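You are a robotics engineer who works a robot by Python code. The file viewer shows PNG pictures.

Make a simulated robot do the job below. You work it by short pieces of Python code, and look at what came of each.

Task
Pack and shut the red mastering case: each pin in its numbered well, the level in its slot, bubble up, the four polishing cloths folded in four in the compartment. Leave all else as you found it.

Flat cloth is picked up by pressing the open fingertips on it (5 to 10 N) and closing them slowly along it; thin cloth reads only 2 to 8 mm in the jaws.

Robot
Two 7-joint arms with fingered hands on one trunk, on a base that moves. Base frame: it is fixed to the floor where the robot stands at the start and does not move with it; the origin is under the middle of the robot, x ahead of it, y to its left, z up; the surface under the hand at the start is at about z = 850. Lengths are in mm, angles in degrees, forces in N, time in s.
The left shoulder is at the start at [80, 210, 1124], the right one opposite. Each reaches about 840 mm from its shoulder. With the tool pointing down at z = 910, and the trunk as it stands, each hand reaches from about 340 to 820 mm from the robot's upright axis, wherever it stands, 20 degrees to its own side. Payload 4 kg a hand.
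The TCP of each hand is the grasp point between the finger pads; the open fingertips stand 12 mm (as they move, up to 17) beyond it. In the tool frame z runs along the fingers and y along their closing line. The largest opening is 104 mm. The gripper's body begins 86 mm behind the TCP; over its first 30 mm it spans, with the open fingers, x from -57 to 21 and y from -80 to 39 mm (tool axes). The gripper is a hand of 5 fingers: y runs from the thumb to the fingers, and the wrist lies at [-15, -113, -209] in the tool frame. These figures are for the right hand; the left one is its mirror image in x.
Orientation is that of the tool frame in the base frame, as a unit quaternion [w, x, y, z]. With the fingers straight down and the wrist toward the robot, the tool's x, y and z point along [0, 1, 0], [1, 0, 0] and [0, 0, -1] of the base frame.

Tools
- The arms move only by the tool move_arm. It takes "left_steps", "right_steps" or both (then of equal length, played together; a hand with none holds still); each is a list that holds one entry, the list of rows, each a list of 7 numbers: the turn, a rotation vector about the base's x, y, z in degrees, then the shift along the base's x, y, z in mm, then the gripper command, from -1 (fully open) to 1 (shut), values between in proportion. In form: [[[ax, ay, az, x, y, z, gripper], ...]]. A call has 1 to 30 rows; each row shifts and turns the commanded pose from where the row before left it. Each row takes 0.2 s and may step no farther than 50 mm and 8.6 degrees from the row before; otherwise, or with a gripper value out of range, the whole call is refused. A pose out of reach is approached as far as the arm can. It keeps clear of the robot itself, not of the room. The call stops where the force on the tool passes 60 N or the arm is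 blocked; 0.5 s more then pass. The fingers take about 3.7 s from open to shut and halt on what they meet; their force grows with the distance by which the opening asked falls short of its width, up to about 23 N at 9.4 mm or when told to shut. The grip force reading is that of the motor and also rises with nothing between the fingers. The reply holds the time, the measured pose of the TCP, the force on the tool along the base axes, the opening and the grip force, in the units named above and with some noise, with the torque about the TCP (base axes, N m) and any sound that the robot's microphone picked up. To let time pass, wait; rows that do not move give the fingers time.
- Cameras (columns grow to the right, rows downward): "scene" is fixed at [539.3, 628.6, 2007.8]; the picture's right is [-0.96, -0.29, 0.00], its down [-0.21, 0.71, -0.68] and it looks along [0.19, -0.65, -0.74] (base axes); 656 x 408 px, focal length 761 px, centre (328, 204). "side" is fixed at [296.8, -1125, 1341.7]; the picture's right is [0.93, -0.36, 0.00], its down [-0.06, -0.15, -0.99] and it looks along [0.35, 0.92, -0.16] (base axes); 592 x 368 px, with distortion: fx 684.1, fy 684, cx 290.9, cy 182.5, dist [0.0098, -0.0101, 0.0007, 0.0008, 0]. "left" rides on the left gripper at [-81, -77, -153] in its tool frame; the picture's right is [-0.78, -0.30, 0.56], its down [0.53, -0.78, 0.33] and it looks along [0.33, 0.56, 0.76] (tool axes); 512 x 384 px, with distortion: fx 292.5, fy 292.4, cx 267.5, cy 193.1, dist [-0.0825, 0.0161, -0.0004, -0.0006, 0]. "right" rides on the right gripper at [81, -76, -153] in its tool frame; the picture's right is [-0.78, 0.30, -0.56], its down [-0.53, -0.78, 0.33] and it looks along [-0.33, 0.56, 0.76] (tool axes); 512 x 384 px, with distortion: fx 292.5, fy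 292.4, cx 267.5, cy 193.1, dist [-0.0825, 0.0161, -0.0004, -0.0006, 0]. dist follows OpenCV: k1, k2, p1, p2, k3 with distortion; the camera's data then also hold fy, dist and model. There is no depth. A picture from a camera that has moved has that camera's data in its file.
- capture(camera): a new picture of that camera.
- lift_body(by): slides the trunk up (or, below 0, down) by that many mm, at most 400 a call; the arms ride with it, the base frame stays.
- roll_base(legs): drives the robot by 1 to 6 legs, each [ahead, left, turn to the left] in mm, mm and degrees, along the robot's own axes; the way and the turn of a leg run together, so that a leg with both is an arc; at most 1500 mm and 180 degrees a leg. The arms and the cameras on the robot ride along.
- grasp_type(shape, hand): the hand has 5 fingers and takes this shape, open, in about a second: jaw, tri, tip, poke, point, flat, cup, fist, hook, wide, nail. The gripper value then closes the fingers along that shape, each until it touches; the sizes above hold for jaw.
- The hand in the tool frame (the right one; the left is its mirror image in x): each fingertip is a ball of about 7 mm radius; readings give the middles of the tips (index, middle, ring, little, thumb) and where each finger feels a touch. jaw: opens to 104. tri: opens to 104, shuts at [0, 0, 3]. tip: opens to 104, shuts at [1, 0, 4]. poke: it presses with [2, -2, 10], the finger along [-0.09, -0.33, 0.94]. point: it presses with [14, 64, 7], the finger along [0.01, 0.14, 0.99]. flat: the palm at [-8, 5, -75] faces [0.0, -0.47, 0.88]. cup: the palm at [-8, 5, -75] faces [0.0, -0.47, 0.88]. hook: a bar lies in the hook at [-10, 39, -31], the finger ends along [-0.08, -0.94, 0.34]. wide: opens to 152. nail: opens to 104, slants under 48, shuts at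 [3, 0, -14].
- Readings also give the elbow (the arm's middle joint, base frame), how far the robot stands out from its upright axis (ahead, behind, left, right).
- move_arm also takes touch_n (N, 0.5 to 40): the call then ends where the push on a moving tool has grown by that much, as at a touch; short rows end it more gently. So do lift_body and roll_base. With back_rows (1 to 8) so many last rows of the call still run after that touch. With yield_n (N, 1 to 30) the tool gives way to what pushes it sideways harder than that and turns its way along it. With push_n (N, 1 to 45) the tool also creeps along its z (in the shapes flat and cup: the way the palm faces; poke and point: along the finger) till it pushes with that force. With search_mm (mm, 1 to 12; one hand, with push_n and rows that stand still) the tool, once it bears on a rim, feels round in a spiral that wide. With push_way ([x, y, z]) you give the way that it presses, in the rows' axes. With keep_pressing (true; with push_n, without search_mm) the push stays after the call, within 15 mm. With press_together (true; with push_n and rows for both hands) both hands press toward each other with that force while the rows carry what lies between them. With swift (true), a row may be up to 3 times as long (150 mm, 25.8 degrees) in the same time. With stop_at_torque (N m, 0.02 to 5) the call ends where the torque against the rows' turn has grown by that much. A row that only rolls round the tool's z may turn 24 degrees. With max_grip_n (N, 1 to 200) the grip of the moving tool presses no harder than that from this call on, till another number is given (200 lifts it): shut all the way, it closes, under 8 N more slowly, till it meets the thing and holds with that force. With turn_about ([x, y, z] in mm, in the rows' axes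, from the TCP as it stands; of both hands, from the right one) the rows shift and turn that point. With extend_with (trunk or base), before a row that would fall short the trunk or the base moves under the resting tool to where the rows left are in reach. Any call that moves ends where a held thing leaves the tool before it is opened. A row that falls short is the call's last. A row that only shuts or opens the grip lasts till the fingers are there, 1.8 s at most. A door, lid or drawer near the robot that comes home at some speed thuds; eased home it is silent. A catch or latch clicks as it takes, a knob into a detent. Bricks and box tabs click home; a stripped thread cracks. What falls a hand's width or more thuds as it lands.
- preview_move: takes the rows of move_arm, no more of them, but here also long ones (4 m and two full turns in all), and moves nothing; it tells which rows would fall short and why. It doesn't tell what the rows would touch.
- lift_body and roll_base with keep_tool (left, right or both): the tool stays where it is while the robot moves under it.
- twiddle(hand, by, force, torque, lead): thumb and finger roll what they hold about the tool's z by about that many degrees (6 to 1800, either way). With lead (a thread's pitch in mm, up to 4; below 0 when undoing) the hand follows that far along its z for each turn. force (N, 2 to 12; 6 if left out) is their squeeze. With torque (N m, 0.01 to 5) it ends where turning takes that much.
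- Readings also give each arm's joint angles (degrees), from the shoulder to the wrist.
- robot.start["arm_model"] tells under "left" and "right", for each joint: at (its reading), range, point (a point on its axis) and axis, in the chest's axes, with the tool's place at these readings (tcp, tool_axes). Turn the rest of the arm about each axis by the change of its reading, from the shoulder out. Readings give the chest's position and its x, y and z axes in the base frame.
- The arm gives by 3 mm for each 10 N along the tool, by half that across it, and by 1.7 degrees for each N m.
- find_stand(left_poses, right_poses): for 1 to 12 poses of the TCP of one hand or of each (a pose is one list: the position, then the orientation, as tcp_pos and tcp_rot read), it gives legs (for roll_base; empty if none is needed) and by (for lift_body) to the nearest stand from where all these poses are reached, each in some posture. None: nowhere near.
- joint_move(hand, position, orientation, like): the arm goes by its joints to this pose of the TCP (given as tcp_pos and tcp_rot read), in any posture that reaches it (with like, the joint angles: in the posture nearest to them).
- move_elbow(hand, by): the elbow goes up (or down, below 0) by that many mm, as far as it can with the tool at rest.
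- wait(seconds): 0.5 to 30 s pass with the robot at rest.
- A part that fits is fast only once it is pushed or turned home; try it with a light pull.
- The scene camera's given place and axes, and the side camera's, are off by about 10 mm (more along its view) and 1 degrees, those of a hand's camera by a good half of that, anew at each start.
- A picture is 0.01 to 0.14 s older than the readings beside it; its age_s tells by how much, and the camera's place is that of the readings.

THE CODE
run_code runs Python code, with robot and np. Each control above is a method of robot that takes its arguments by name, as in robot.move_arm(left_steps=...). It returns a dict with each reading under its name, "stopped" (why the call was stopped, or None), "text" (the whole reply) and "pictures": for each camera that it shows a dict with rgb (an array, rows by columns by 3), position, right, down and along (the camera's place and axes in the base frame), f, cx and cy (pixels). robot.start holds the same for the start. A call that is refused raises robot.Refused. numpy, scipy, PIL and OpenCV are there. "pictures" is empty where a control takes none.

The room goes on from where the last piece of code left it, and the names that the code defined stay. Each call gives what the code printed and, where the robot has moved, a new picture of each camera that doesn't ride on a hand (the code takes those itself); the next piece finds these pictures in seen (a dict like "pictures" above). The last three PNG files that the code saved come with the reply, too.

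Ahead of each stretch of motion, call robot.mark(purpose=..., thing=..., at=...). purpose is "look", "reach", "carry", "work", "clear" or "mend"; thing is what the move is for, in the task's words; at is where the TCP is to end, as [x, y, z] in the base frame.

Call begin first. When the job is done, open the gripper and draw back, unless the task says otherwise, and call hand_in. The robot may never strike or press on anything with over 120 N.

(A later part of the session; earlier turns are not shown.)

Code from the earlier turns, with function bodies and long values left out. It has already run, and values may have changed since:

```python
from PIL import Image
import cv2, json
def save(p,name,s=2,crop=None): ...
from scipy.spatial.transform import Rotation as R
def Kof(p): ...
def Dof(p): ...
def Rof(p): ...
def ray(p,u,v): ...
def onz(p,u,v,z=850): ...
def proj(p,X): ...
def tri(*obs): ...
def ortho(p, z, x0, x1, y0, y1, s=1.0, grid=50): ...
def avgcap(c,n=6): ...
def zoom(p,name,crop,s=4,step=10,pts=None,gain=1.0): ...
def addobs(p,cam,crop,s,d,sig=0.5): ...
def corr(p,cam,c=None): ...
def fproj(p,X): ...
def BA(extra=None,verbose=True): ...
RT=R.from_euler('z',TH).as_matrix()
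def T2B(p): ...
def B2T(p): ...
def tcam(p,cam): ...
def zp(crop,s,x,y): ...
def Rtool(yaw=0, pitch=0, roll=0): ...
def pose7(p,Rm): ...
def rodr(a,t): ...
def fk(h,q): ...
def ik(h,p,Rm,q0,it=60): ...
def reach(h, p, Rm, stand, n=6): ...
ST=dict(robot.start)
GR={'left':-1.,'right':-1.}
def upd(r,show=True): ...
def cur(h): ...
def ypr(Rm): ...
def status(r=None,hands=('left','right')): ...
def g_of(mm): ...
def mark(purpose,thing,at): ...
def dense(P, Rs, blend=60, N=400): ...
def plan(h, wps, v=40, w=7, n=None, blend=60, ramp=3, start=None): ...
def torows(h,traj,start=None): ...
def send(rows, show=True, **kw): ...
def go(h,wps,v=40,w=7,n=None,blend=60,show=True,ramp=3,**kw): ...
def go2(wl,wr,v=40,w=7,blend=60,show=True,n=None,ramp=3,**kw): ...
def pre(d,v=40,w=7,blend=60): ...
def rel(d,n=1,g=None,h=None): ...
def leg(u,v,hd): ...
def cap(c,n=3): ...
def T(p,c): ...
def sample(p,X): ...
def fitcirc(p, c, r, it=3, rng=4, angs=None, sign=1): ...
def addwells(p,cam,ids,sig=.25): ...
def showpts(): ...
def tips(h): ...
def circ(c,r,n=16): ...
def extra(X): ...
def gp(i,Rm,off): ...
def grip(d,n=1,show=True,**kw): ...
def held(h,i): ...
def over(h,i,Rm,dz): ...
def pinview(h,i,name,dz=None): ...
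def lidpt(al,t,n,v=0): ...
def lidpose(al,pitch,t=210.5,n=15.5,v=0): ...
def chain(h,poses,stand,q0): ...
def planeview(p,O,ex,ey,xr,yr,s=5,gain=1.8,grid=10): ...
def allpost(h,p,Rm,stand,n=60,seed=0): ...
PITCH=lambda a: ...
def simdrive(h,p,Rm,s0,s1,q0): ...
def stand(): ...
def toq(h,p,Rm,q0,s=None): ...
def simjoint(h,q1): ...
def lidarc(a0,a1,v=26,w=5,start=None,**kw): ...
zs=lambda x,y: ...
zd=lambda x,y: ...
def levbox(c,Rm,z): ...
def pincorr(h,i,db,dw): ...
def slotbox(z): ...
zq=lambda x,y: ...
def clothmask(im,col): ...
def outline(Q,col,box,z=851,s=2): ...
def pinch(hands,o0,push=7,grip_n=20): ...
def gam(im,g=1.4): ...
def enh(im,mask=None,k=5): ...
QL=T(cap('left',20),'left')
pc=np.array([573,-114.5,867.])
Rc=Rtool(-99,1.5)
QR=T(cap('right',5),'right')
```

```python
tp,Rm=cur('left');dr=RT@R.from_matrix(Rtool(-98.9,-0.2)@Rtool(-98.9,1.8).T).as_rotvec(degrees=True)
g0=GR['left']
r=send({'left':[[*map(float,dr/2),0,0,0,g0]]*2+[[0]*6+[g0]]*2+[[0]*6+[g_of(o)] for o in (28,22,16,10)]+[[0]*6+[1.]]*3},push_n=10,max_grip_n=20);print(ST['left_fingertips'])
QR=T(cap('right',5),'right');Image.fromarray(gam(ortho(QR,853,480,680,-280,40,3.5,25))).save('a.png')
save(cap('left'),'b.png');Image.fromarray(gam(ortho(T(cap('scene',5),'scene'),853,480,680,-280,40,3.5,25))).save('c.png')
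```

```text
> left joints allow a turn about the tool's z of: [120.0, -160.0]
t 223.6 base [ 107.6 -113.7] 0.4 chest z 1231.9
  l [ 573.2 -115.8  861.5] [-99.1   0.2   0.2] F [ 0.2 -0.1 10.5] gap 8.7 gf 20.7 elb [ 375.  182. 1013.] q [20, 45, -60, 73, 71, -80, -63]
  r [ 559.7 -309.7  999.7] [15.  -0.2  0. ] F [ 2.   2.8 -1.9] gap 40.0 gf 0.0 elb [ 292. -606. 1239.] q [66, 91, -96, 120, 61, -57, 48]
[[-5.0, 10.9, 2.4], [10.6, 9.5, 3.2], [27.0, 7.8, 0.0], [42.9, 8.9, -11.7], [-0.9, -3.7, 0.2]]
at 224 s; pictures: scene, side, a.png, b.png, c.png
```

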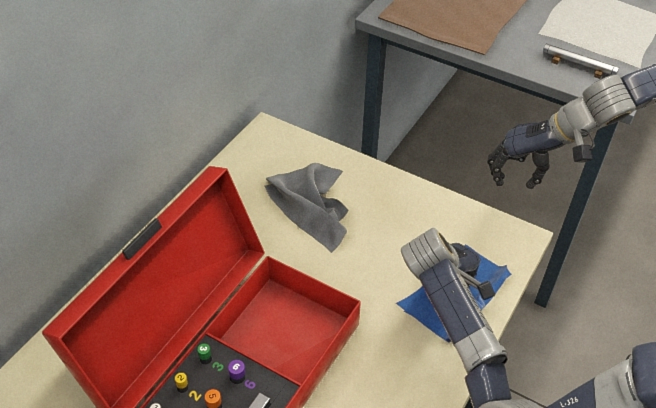

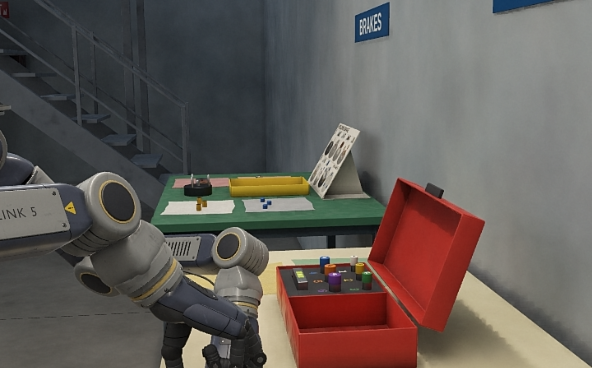

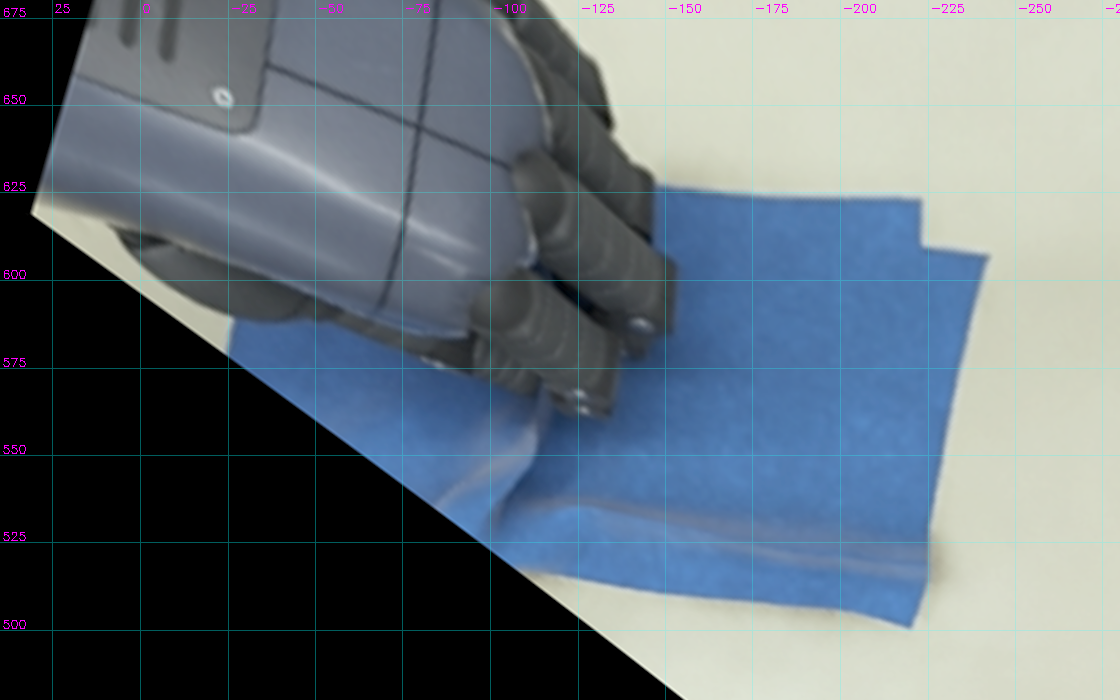

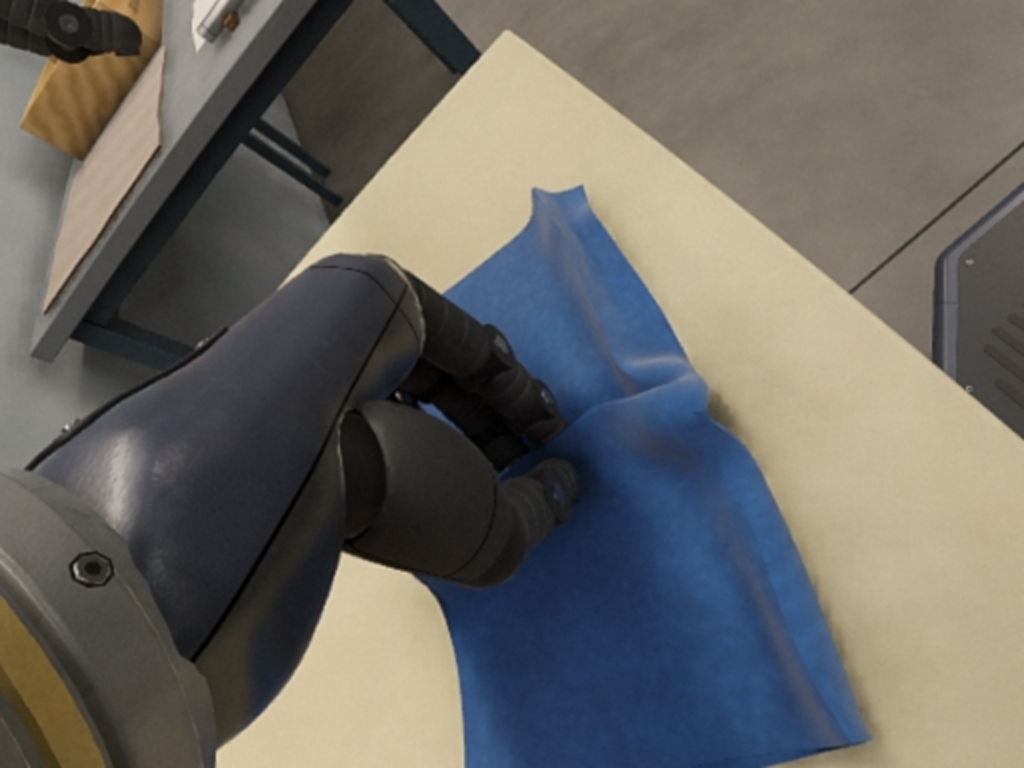

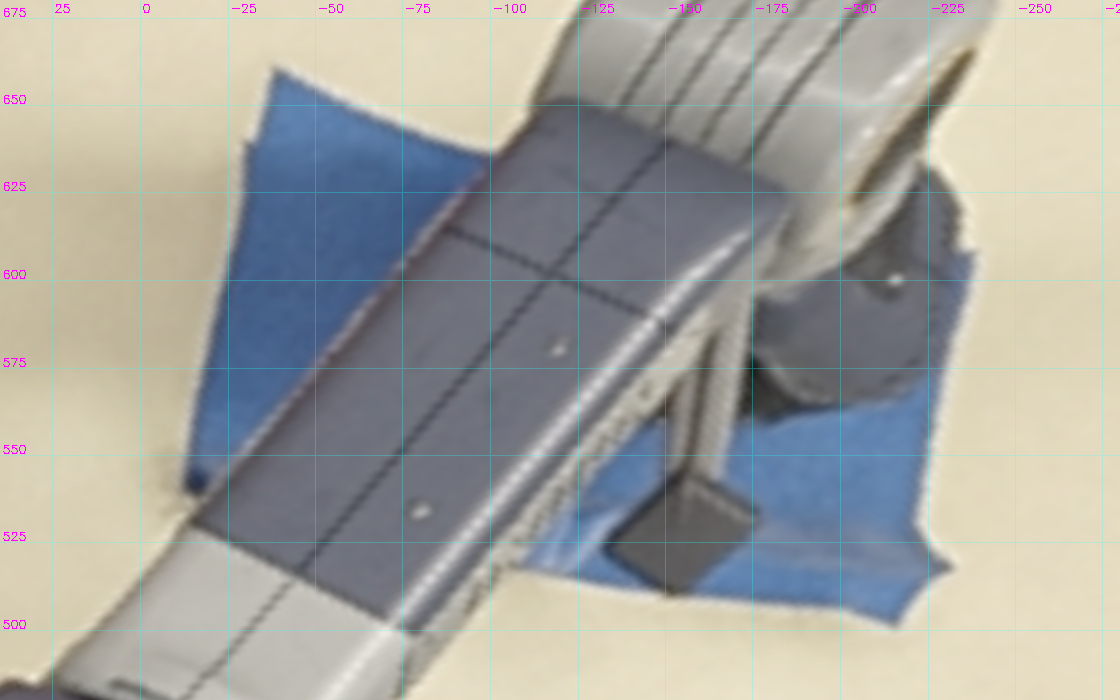

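```python
pl=cur('left')[0]
mark('carry','blue polishing cloth',pl+[0,0,150])
r=go('left',[(pl+[0,0,80],)],v=12,ramp=4);print(ST['left_fingertips'])
save(cap('left'),'b.png');save(cap('right'),'a.png');zoom(cap('scene',5),'c.png',(380,200,540,360),s=6)
```

```text
> left joints allow a turn about the tool's z of: [120.0, -130.0]
t 226.3 base [ 107.6 -113.7] 0.4 chest z 1231.8
  l [ 573.4 -114.8  936.5] [-98.9  -0.5   0.1] F [-0.1 -0.   0.6] gap 2.8 gf 19.9 elb [ 398.  185. 1036.] q [18, 52, -55, 80, 73, -88, -54]
  r [ 560.3 -309.8  999.5] [15.  -0.2  0. ] F [ 1.5  3.2 -1.4] gap 40.0 gf 0.1 elb [ 292. -606. 1239.] q [66, 91, -96, 120, 61, -57, 48]
[[-5.3, 11.9, 4.1], [10.8, 7.2, 2.9], [26.9, 2.4, -0.1], [42.2, 5.8, -11.9], [-1.2, -2.5, 1.1]]
at 226 s; pictures: scene, side, b.png, a.png, c.png
```

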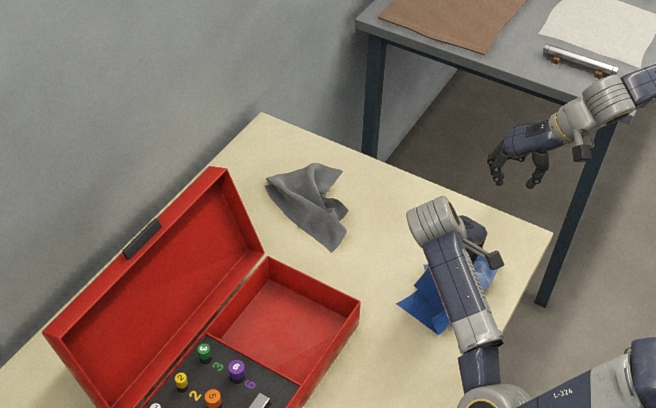

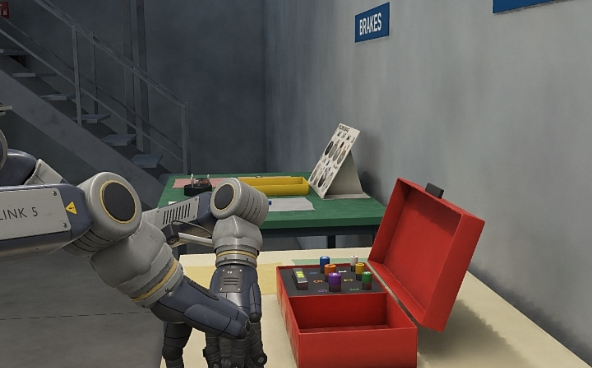

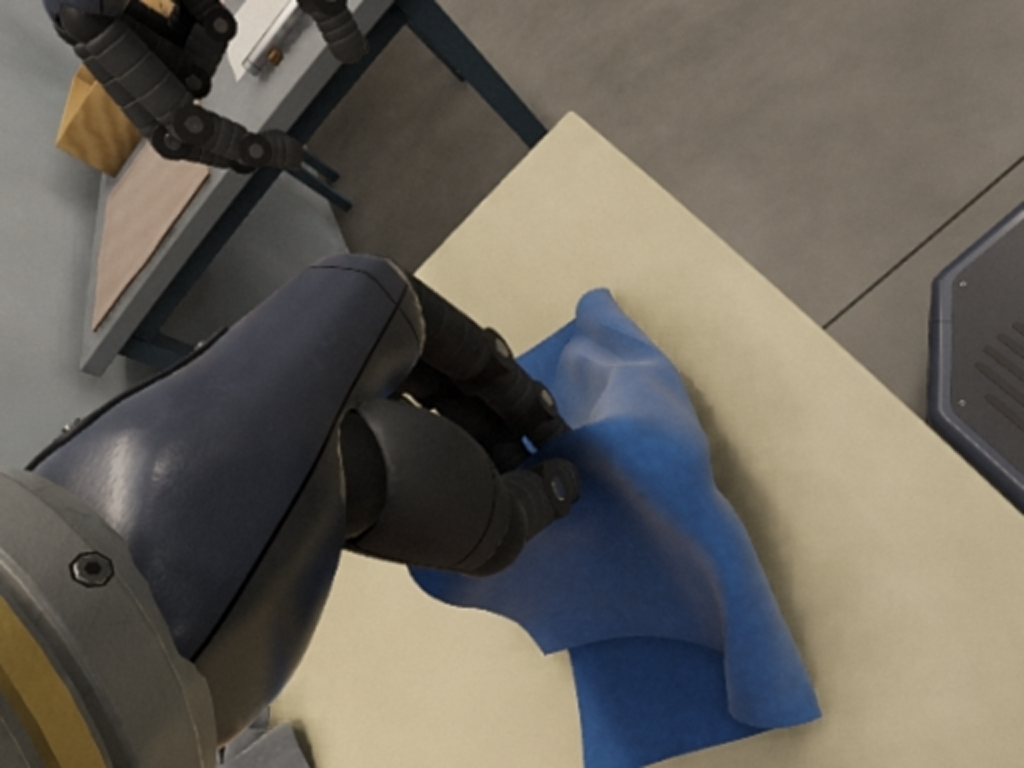

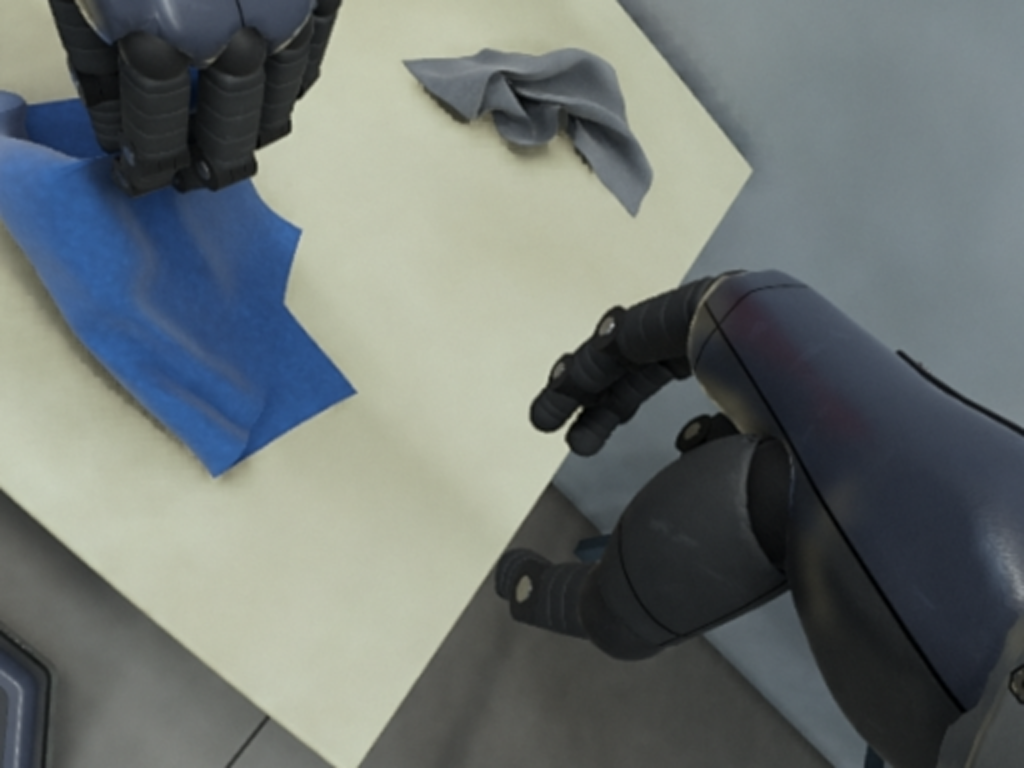

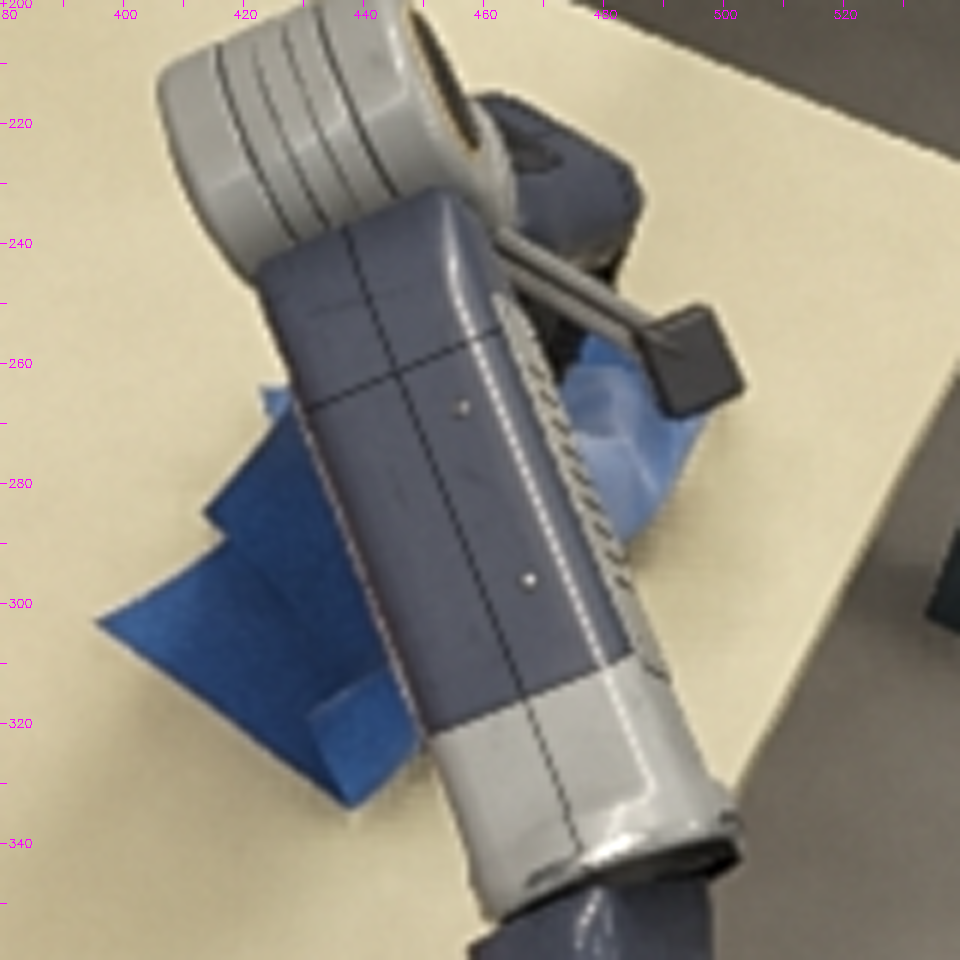

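```python
pl=cur('left')[0]
mark('mend','blue polishing cloth',[577,-118,868])
r=go('left',[([577,-118,868],)],v=12,ramp=3);print(ST['left_fingertips'])
save(cap('left'),'b.png');save(cap('right'),'a.png');Image.fromarray(gam(ortho(T(cap('scene',5),'scene'),853,480,680,-280,40,3.5,25))).save('c.png')
```

```text
> left joints allow a turn about the tool's z of: [120.0, -150.0]
t 228.4 base [ 107.6 -113.7] 0.4 chest z 1232.3
  l [ 576.7 -117.5  868.5] [-98.9  -0.6   0.1] F [-0.8  0.6  2. ] gap 2.8 gf 19.5 elb [ 380.  180. 1017.] q [18, 46, -59, 73, 70, -81, -62]
  r [ 560.2 -309.8  999.5] [15.  -0.2  0. ] F [ 1.7  3.2 -1.7] gap 40.0 gf 0.0 elb [ 292. -606. 1240.] q [66, 91, -96, 120, 61, -57, 48]
[[-5.3, 11.9, 4.1], [10.8, 7.2, 2.9], [26.9, 2.4, -0.1], [42.2, 5.8, -11.9], [-1.2, -2.5, 1.1]]
at 228 s; pictures: scene, side, b.png, a.png, c.png
```

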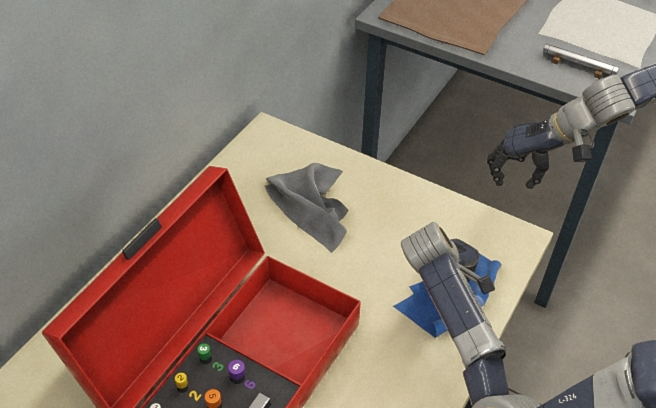

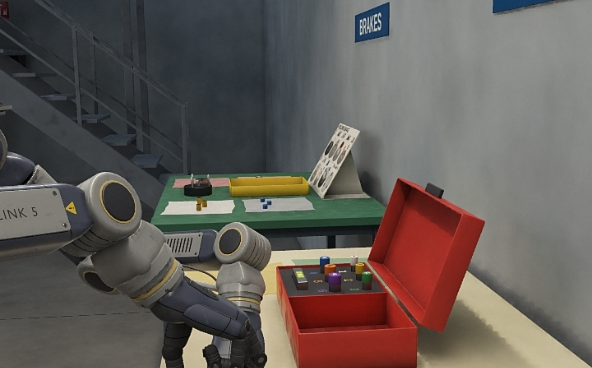

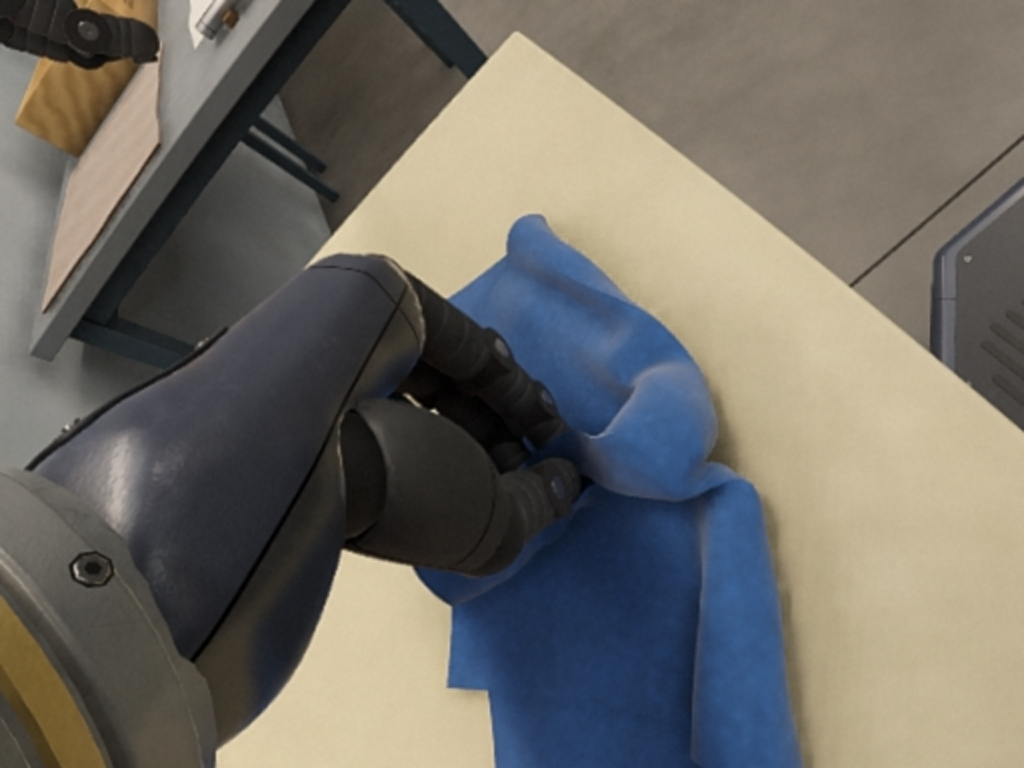

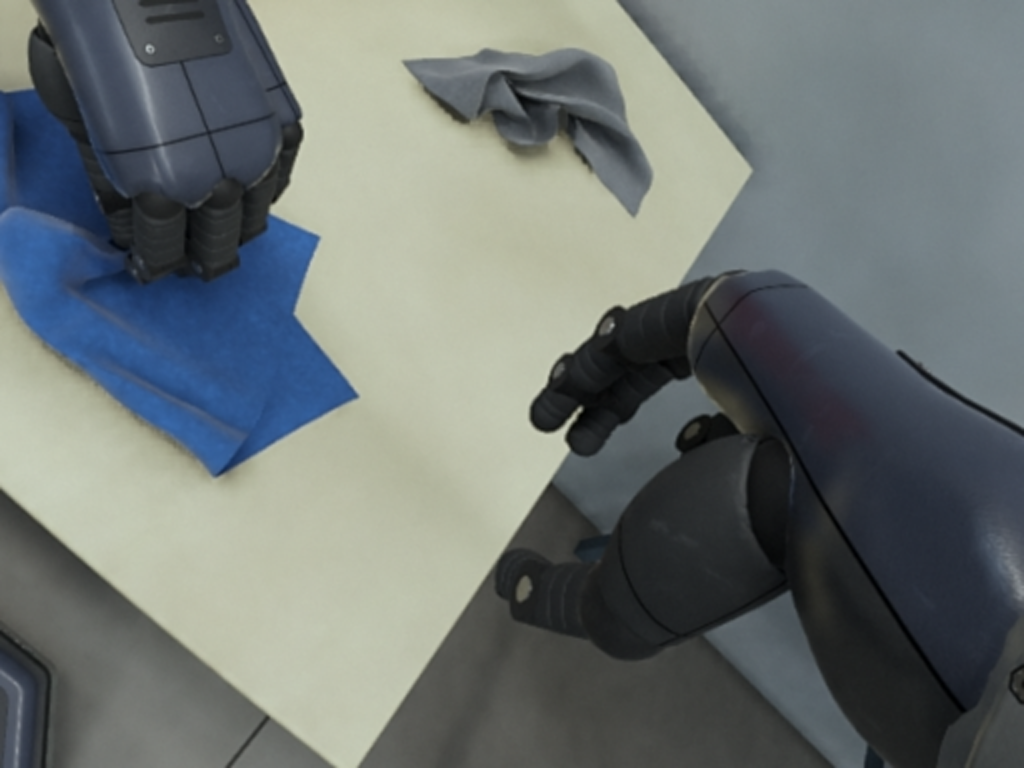

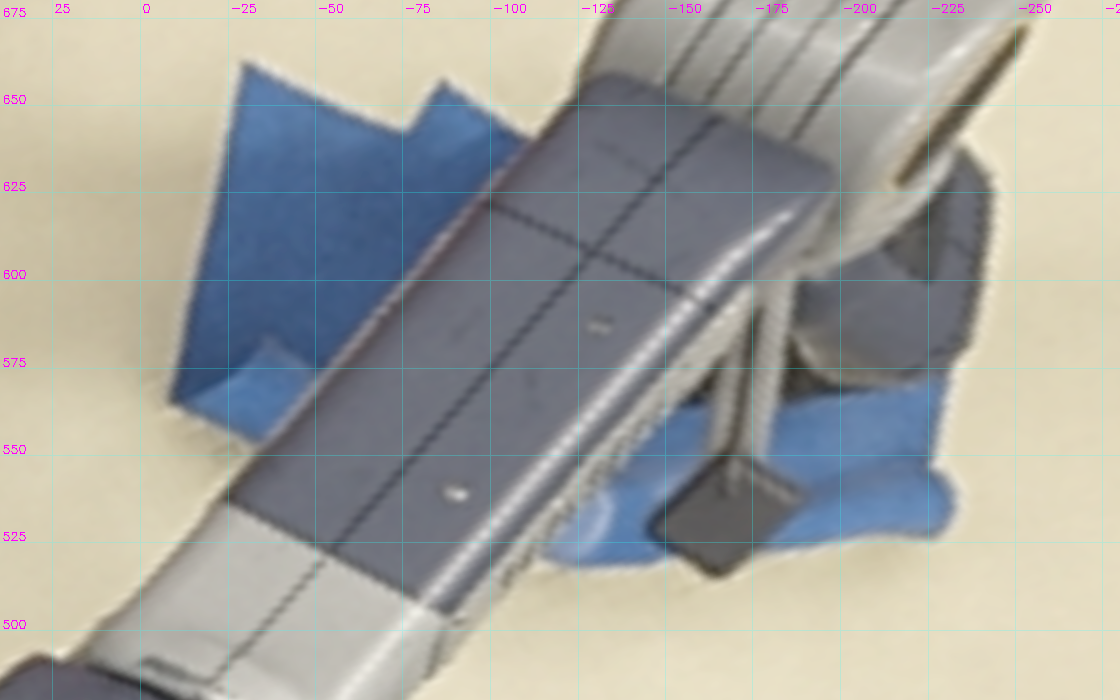

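```python
pl=cur('left')[0]
mark('mend','blue polishing cloth',[640,0,985])
r=send({'left':rel([0,0,4],4,g_of(30))},show=False)
r=go('left',[(pl+[0,0,60],None,36),([630,10,985],Rtool(-25))],v=28,blend=30)
QL=T(cap('left',5),'left');QR=T(cap('right',5),'right')
Image.fromarray(gam(ortho(QL,853,480,700,-280,40,3.5,25))).save('a.png');Image.fromarray(gam(ortho(QR,853,480,700,-280,40,3.5,25))).save('b.png');save(QL,'c.png')
```

```text
> left joints allow a turn about the tool's z of: [180.0, -60.0]
t 233.1 base [ 107.6 -113.7] 0.4 chest z 1232.1
  l [630.6  10.8 985.2] [-25.1   0.5  -0.1] F [-0.1 -0.4  1.5] gap 35.2 gf 0.0 elb [ 346.  222. 1009.] q [34, 44, -52, 102, 36, -88, 8]
  r [ 560.3 -309.5  999.5] [15.  -0.2  0. ] F [ 2.   3.2 -1.7] gap 40.0 gf 0.1 elb [ 292. -606. 1239.] q [66, 91, -96, 120, 61, -57, 48]
at 233 s; pictures: scene, side, a.png, b.png, c.png
```

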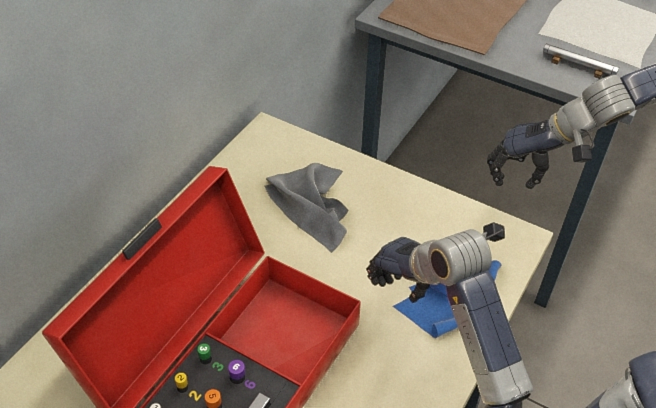

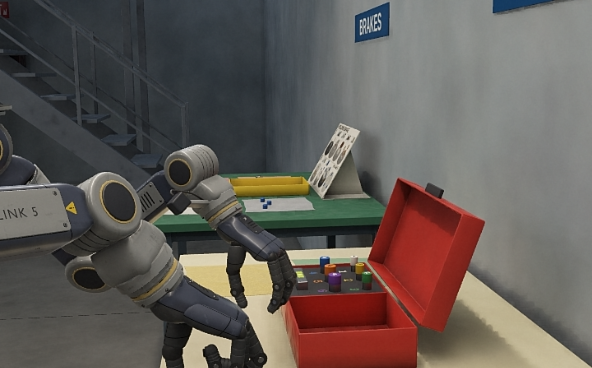

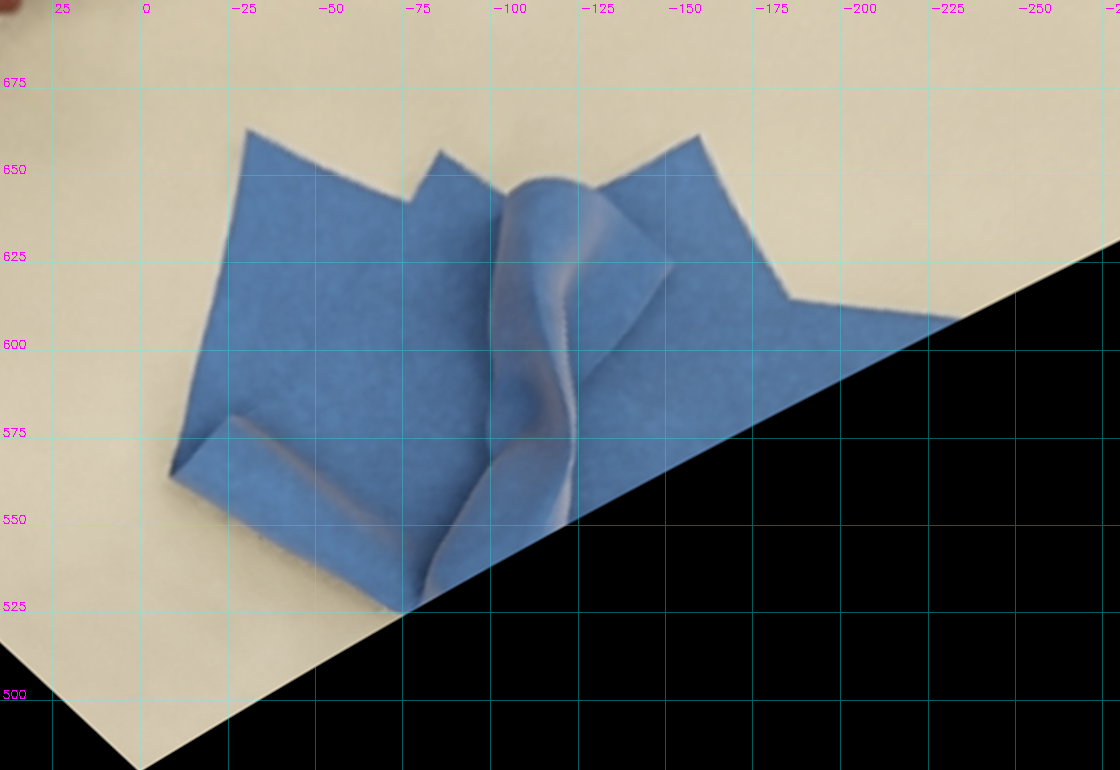

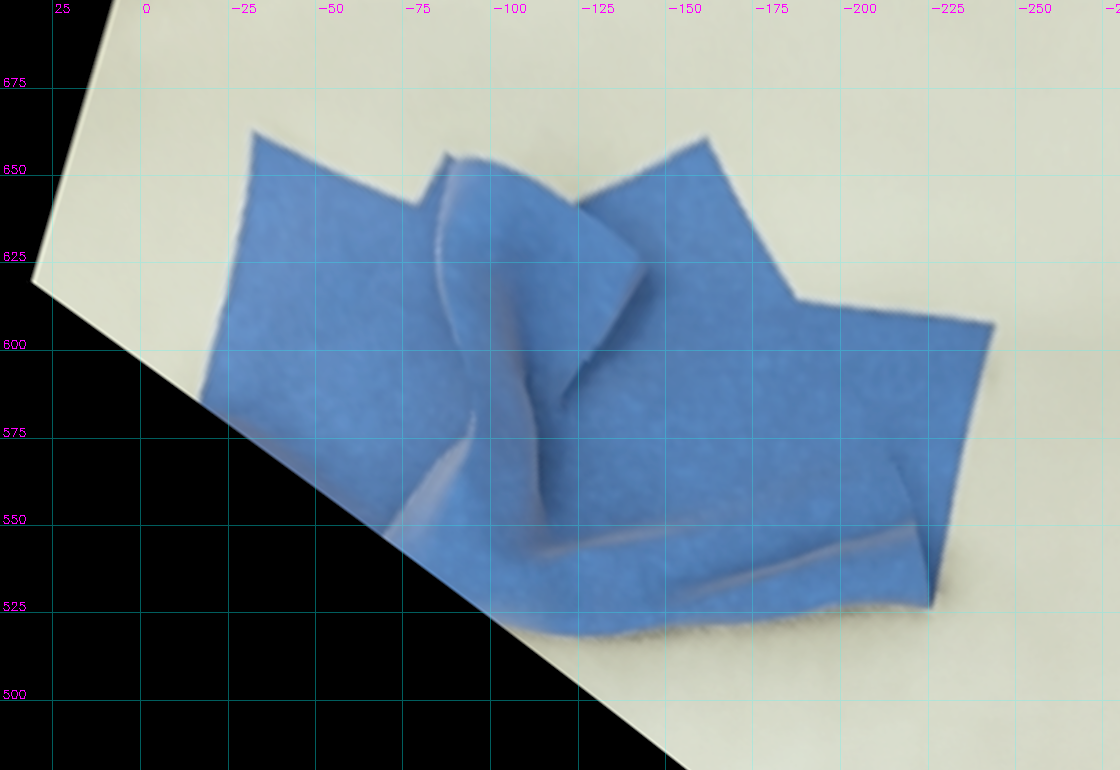

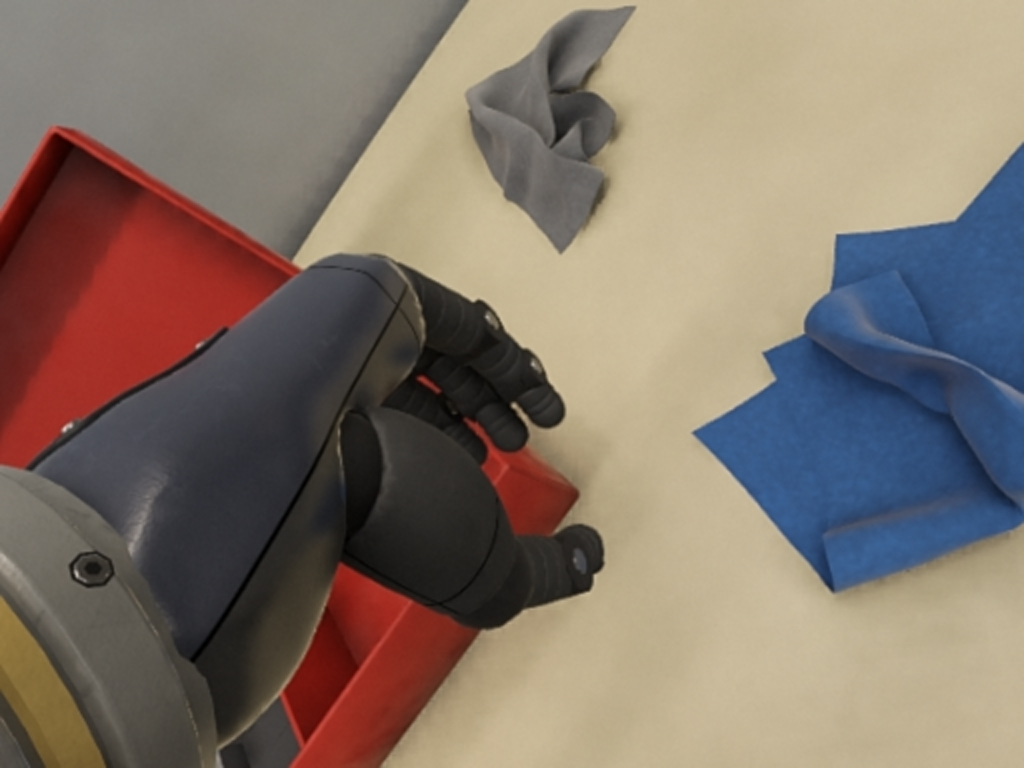

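```python
pl=np.array([630,-41,865.5]);pr=np.array([586,-221,865.5]);Rl=Rtool(-26,.7);Rr_=Rtool(3,.7)
mark('mend','blue polishing cloth',pr)
r=upd(robot.grasp_type(shape='jaw',hand='right'),False);GR['right']=-1.
r=go2([(pl+[0,0,40],Rl,30),(pl,)],[(pr+[0,0,40],Rr_,30),(pr,)],n=15,blend=25,show=False)
r=grip({'left':GR['left'],'right':GR['right']},n=5,push_n=8);print(ST['left_fingertips'],ST['right_fingertips'])
zoom(cap('left'),'a.png',(190,150,390,330),s=5,gain=1.4);zoom(cap('right'),'b.png',(160,150,360,330),s=5,gain=1.4)
```

```text
> left_touch: [-, -, -, -, [-3.4, -27.0, 12.2]]
  > left joints allow a turn about the tool's z of: [170.0, -100.0]
  > right joints allow a turn about the tool's z of: [120.0, -50.0]
t 239.0 base [ 107.6 -113.7] 0.4 chest z 1232.0
  l [629.6 -40.7 862.1] [-25.7   0.7  -0.3] F [0.3 1.1 9.1] gap 30.4 gf 0.0 elb [300. 187. 968.] q [32, 30, -61, 92, 22, -69, 8]
  r [ 585.  -220.5  862. ] [2.9 0.5 0. ] F [0.4 1.5 6.2] gap 29.7 gf 4.1 elb [ 387. -524. 1128.] q [42, 68, -111, 105, 25, -66, 80]
[[-5.2, 21.5, 3.9], [11.0, 21.9, 4.3], [27.7, 23.0, 0.3], [42.9, 24.2, -12.4], [0.1, -23.8, 3.0]] [[5.9, 21.2, 4.9], [-10.9, 21.4, 2.8], [-27.2, 17.9, 0.5], [-43.1, 19.7, -11.9], [0.3, -20.6, 2.4]]
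at 239 s; pictures: scene, side, a.png, b.png
```

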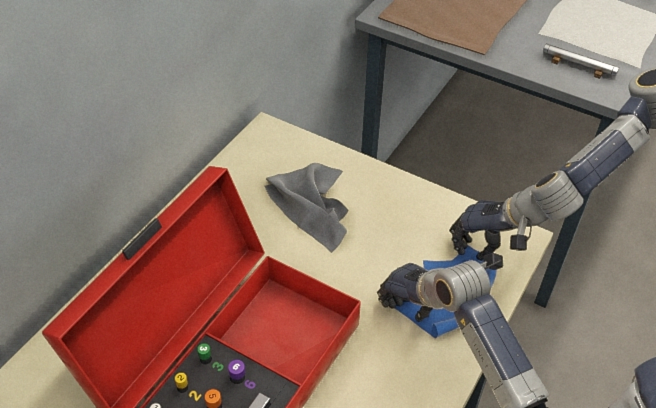

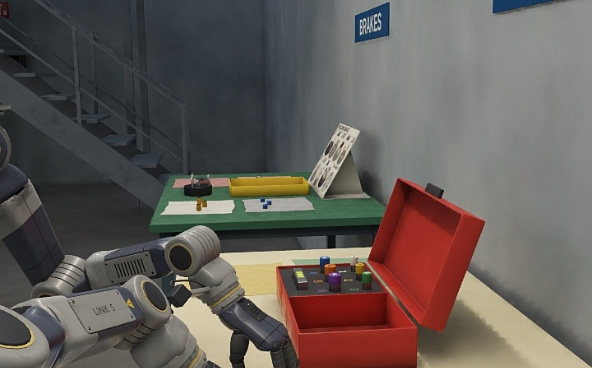

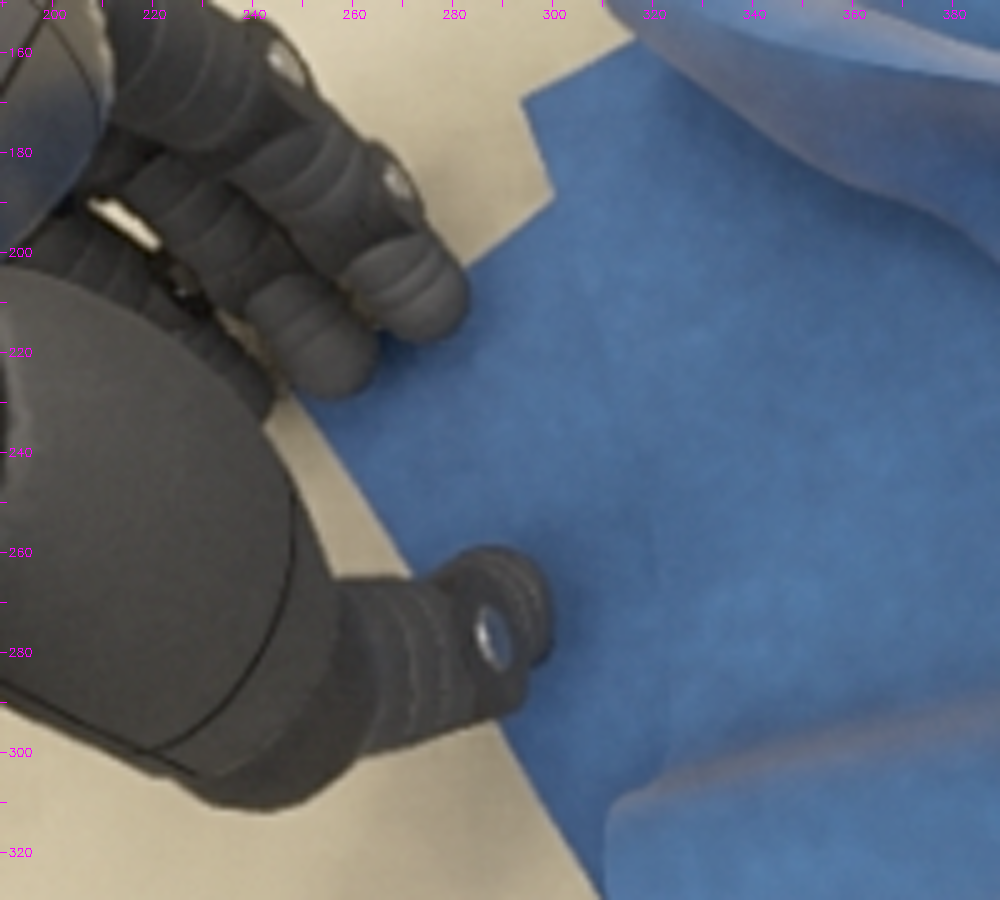

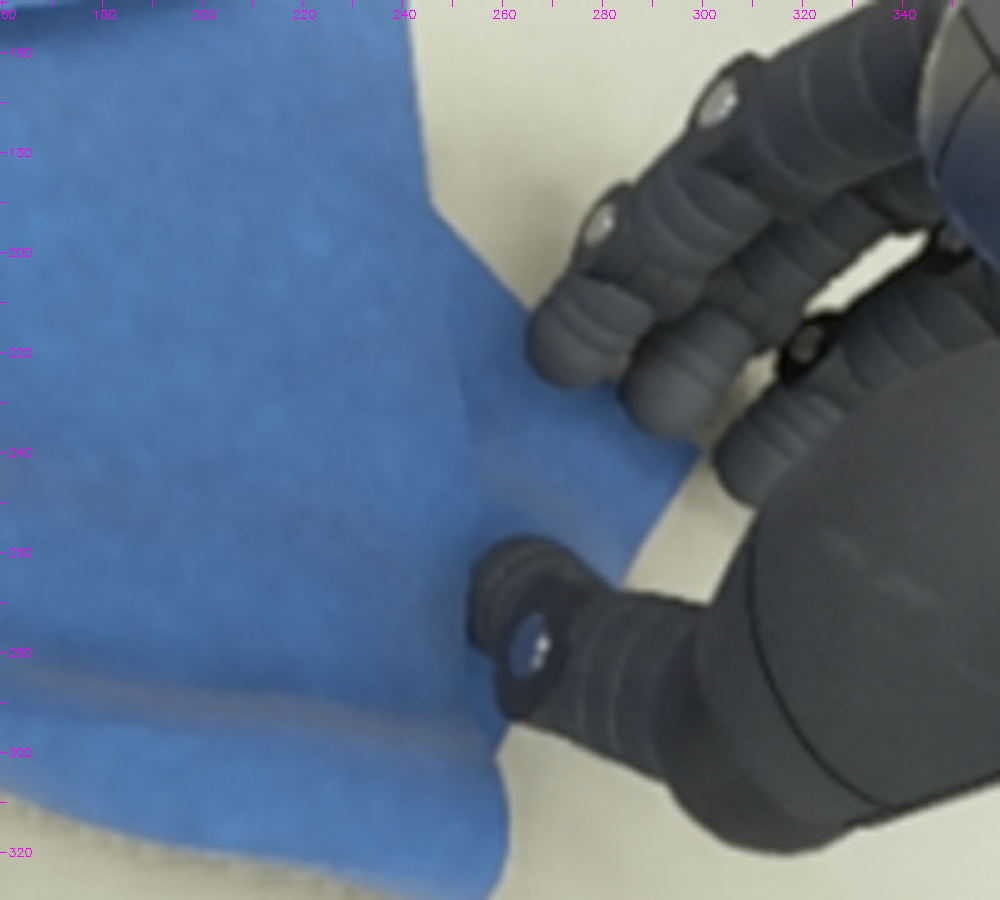

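```python
r=pinch(('left','right'),28,push=8,grip_n=15);print(ST['left_fingertips'],ST['right_fingertips'])
zoom(cap('left'),'a.png',(190,150,390,330),s=5,gain=1.4);zoom(cap('right'),'b.png',(160,150,360,330),s=5,gain=1.4)
zoom(cap('scene',5),'c.png',(370,200,530,360),s=6,gain=1.3)
```

```text
> right_touch: [[6.6, 4.9, 6.0], -, -, -, -]
  > left joints allow a turn about the tool's z of: [170.0, -100.0]
  > right joints allow a turn about the tool's z of: [120.0, -50.0]
t 242.0 base [ 107.6 -113.7] 0.4 chest z 1232.0
  l [629.7 -40.6 861.3] [-25.6   0.9  -0.3] F [0.5 1.  8.9] gap 7.1 gf 15.0 elb [298. 186. 967.] q [32, 30, -61, 93, 22, -69, 8]
  r [ 587.6 -221.2  860.5] [2.8 1.3 0.1] F [ 2.5 -0.4  9.3] gap 5.3 gf 15.1 elb [ 386. -525. 1125.] q [42, 68, -111, 105, 24, -66, 80]
[[-6.4, 10.2, 3.1], [10.8, 7.9, 1.7], [27.1, 6.3, -0.1], [42.1, 8.0, -12.1], [-0.1, -3.2, -0.3]] [[5.6, 7.7, 2.4], [-10.3, 6.6, 1.9], [-27.2, 5.1, 0.2], [-42.9, 7.0, -12.0], [-0.2, -0.1, -1.0]]
at 242 s; pictures: scene, side, a.png, b.png, c.png
```

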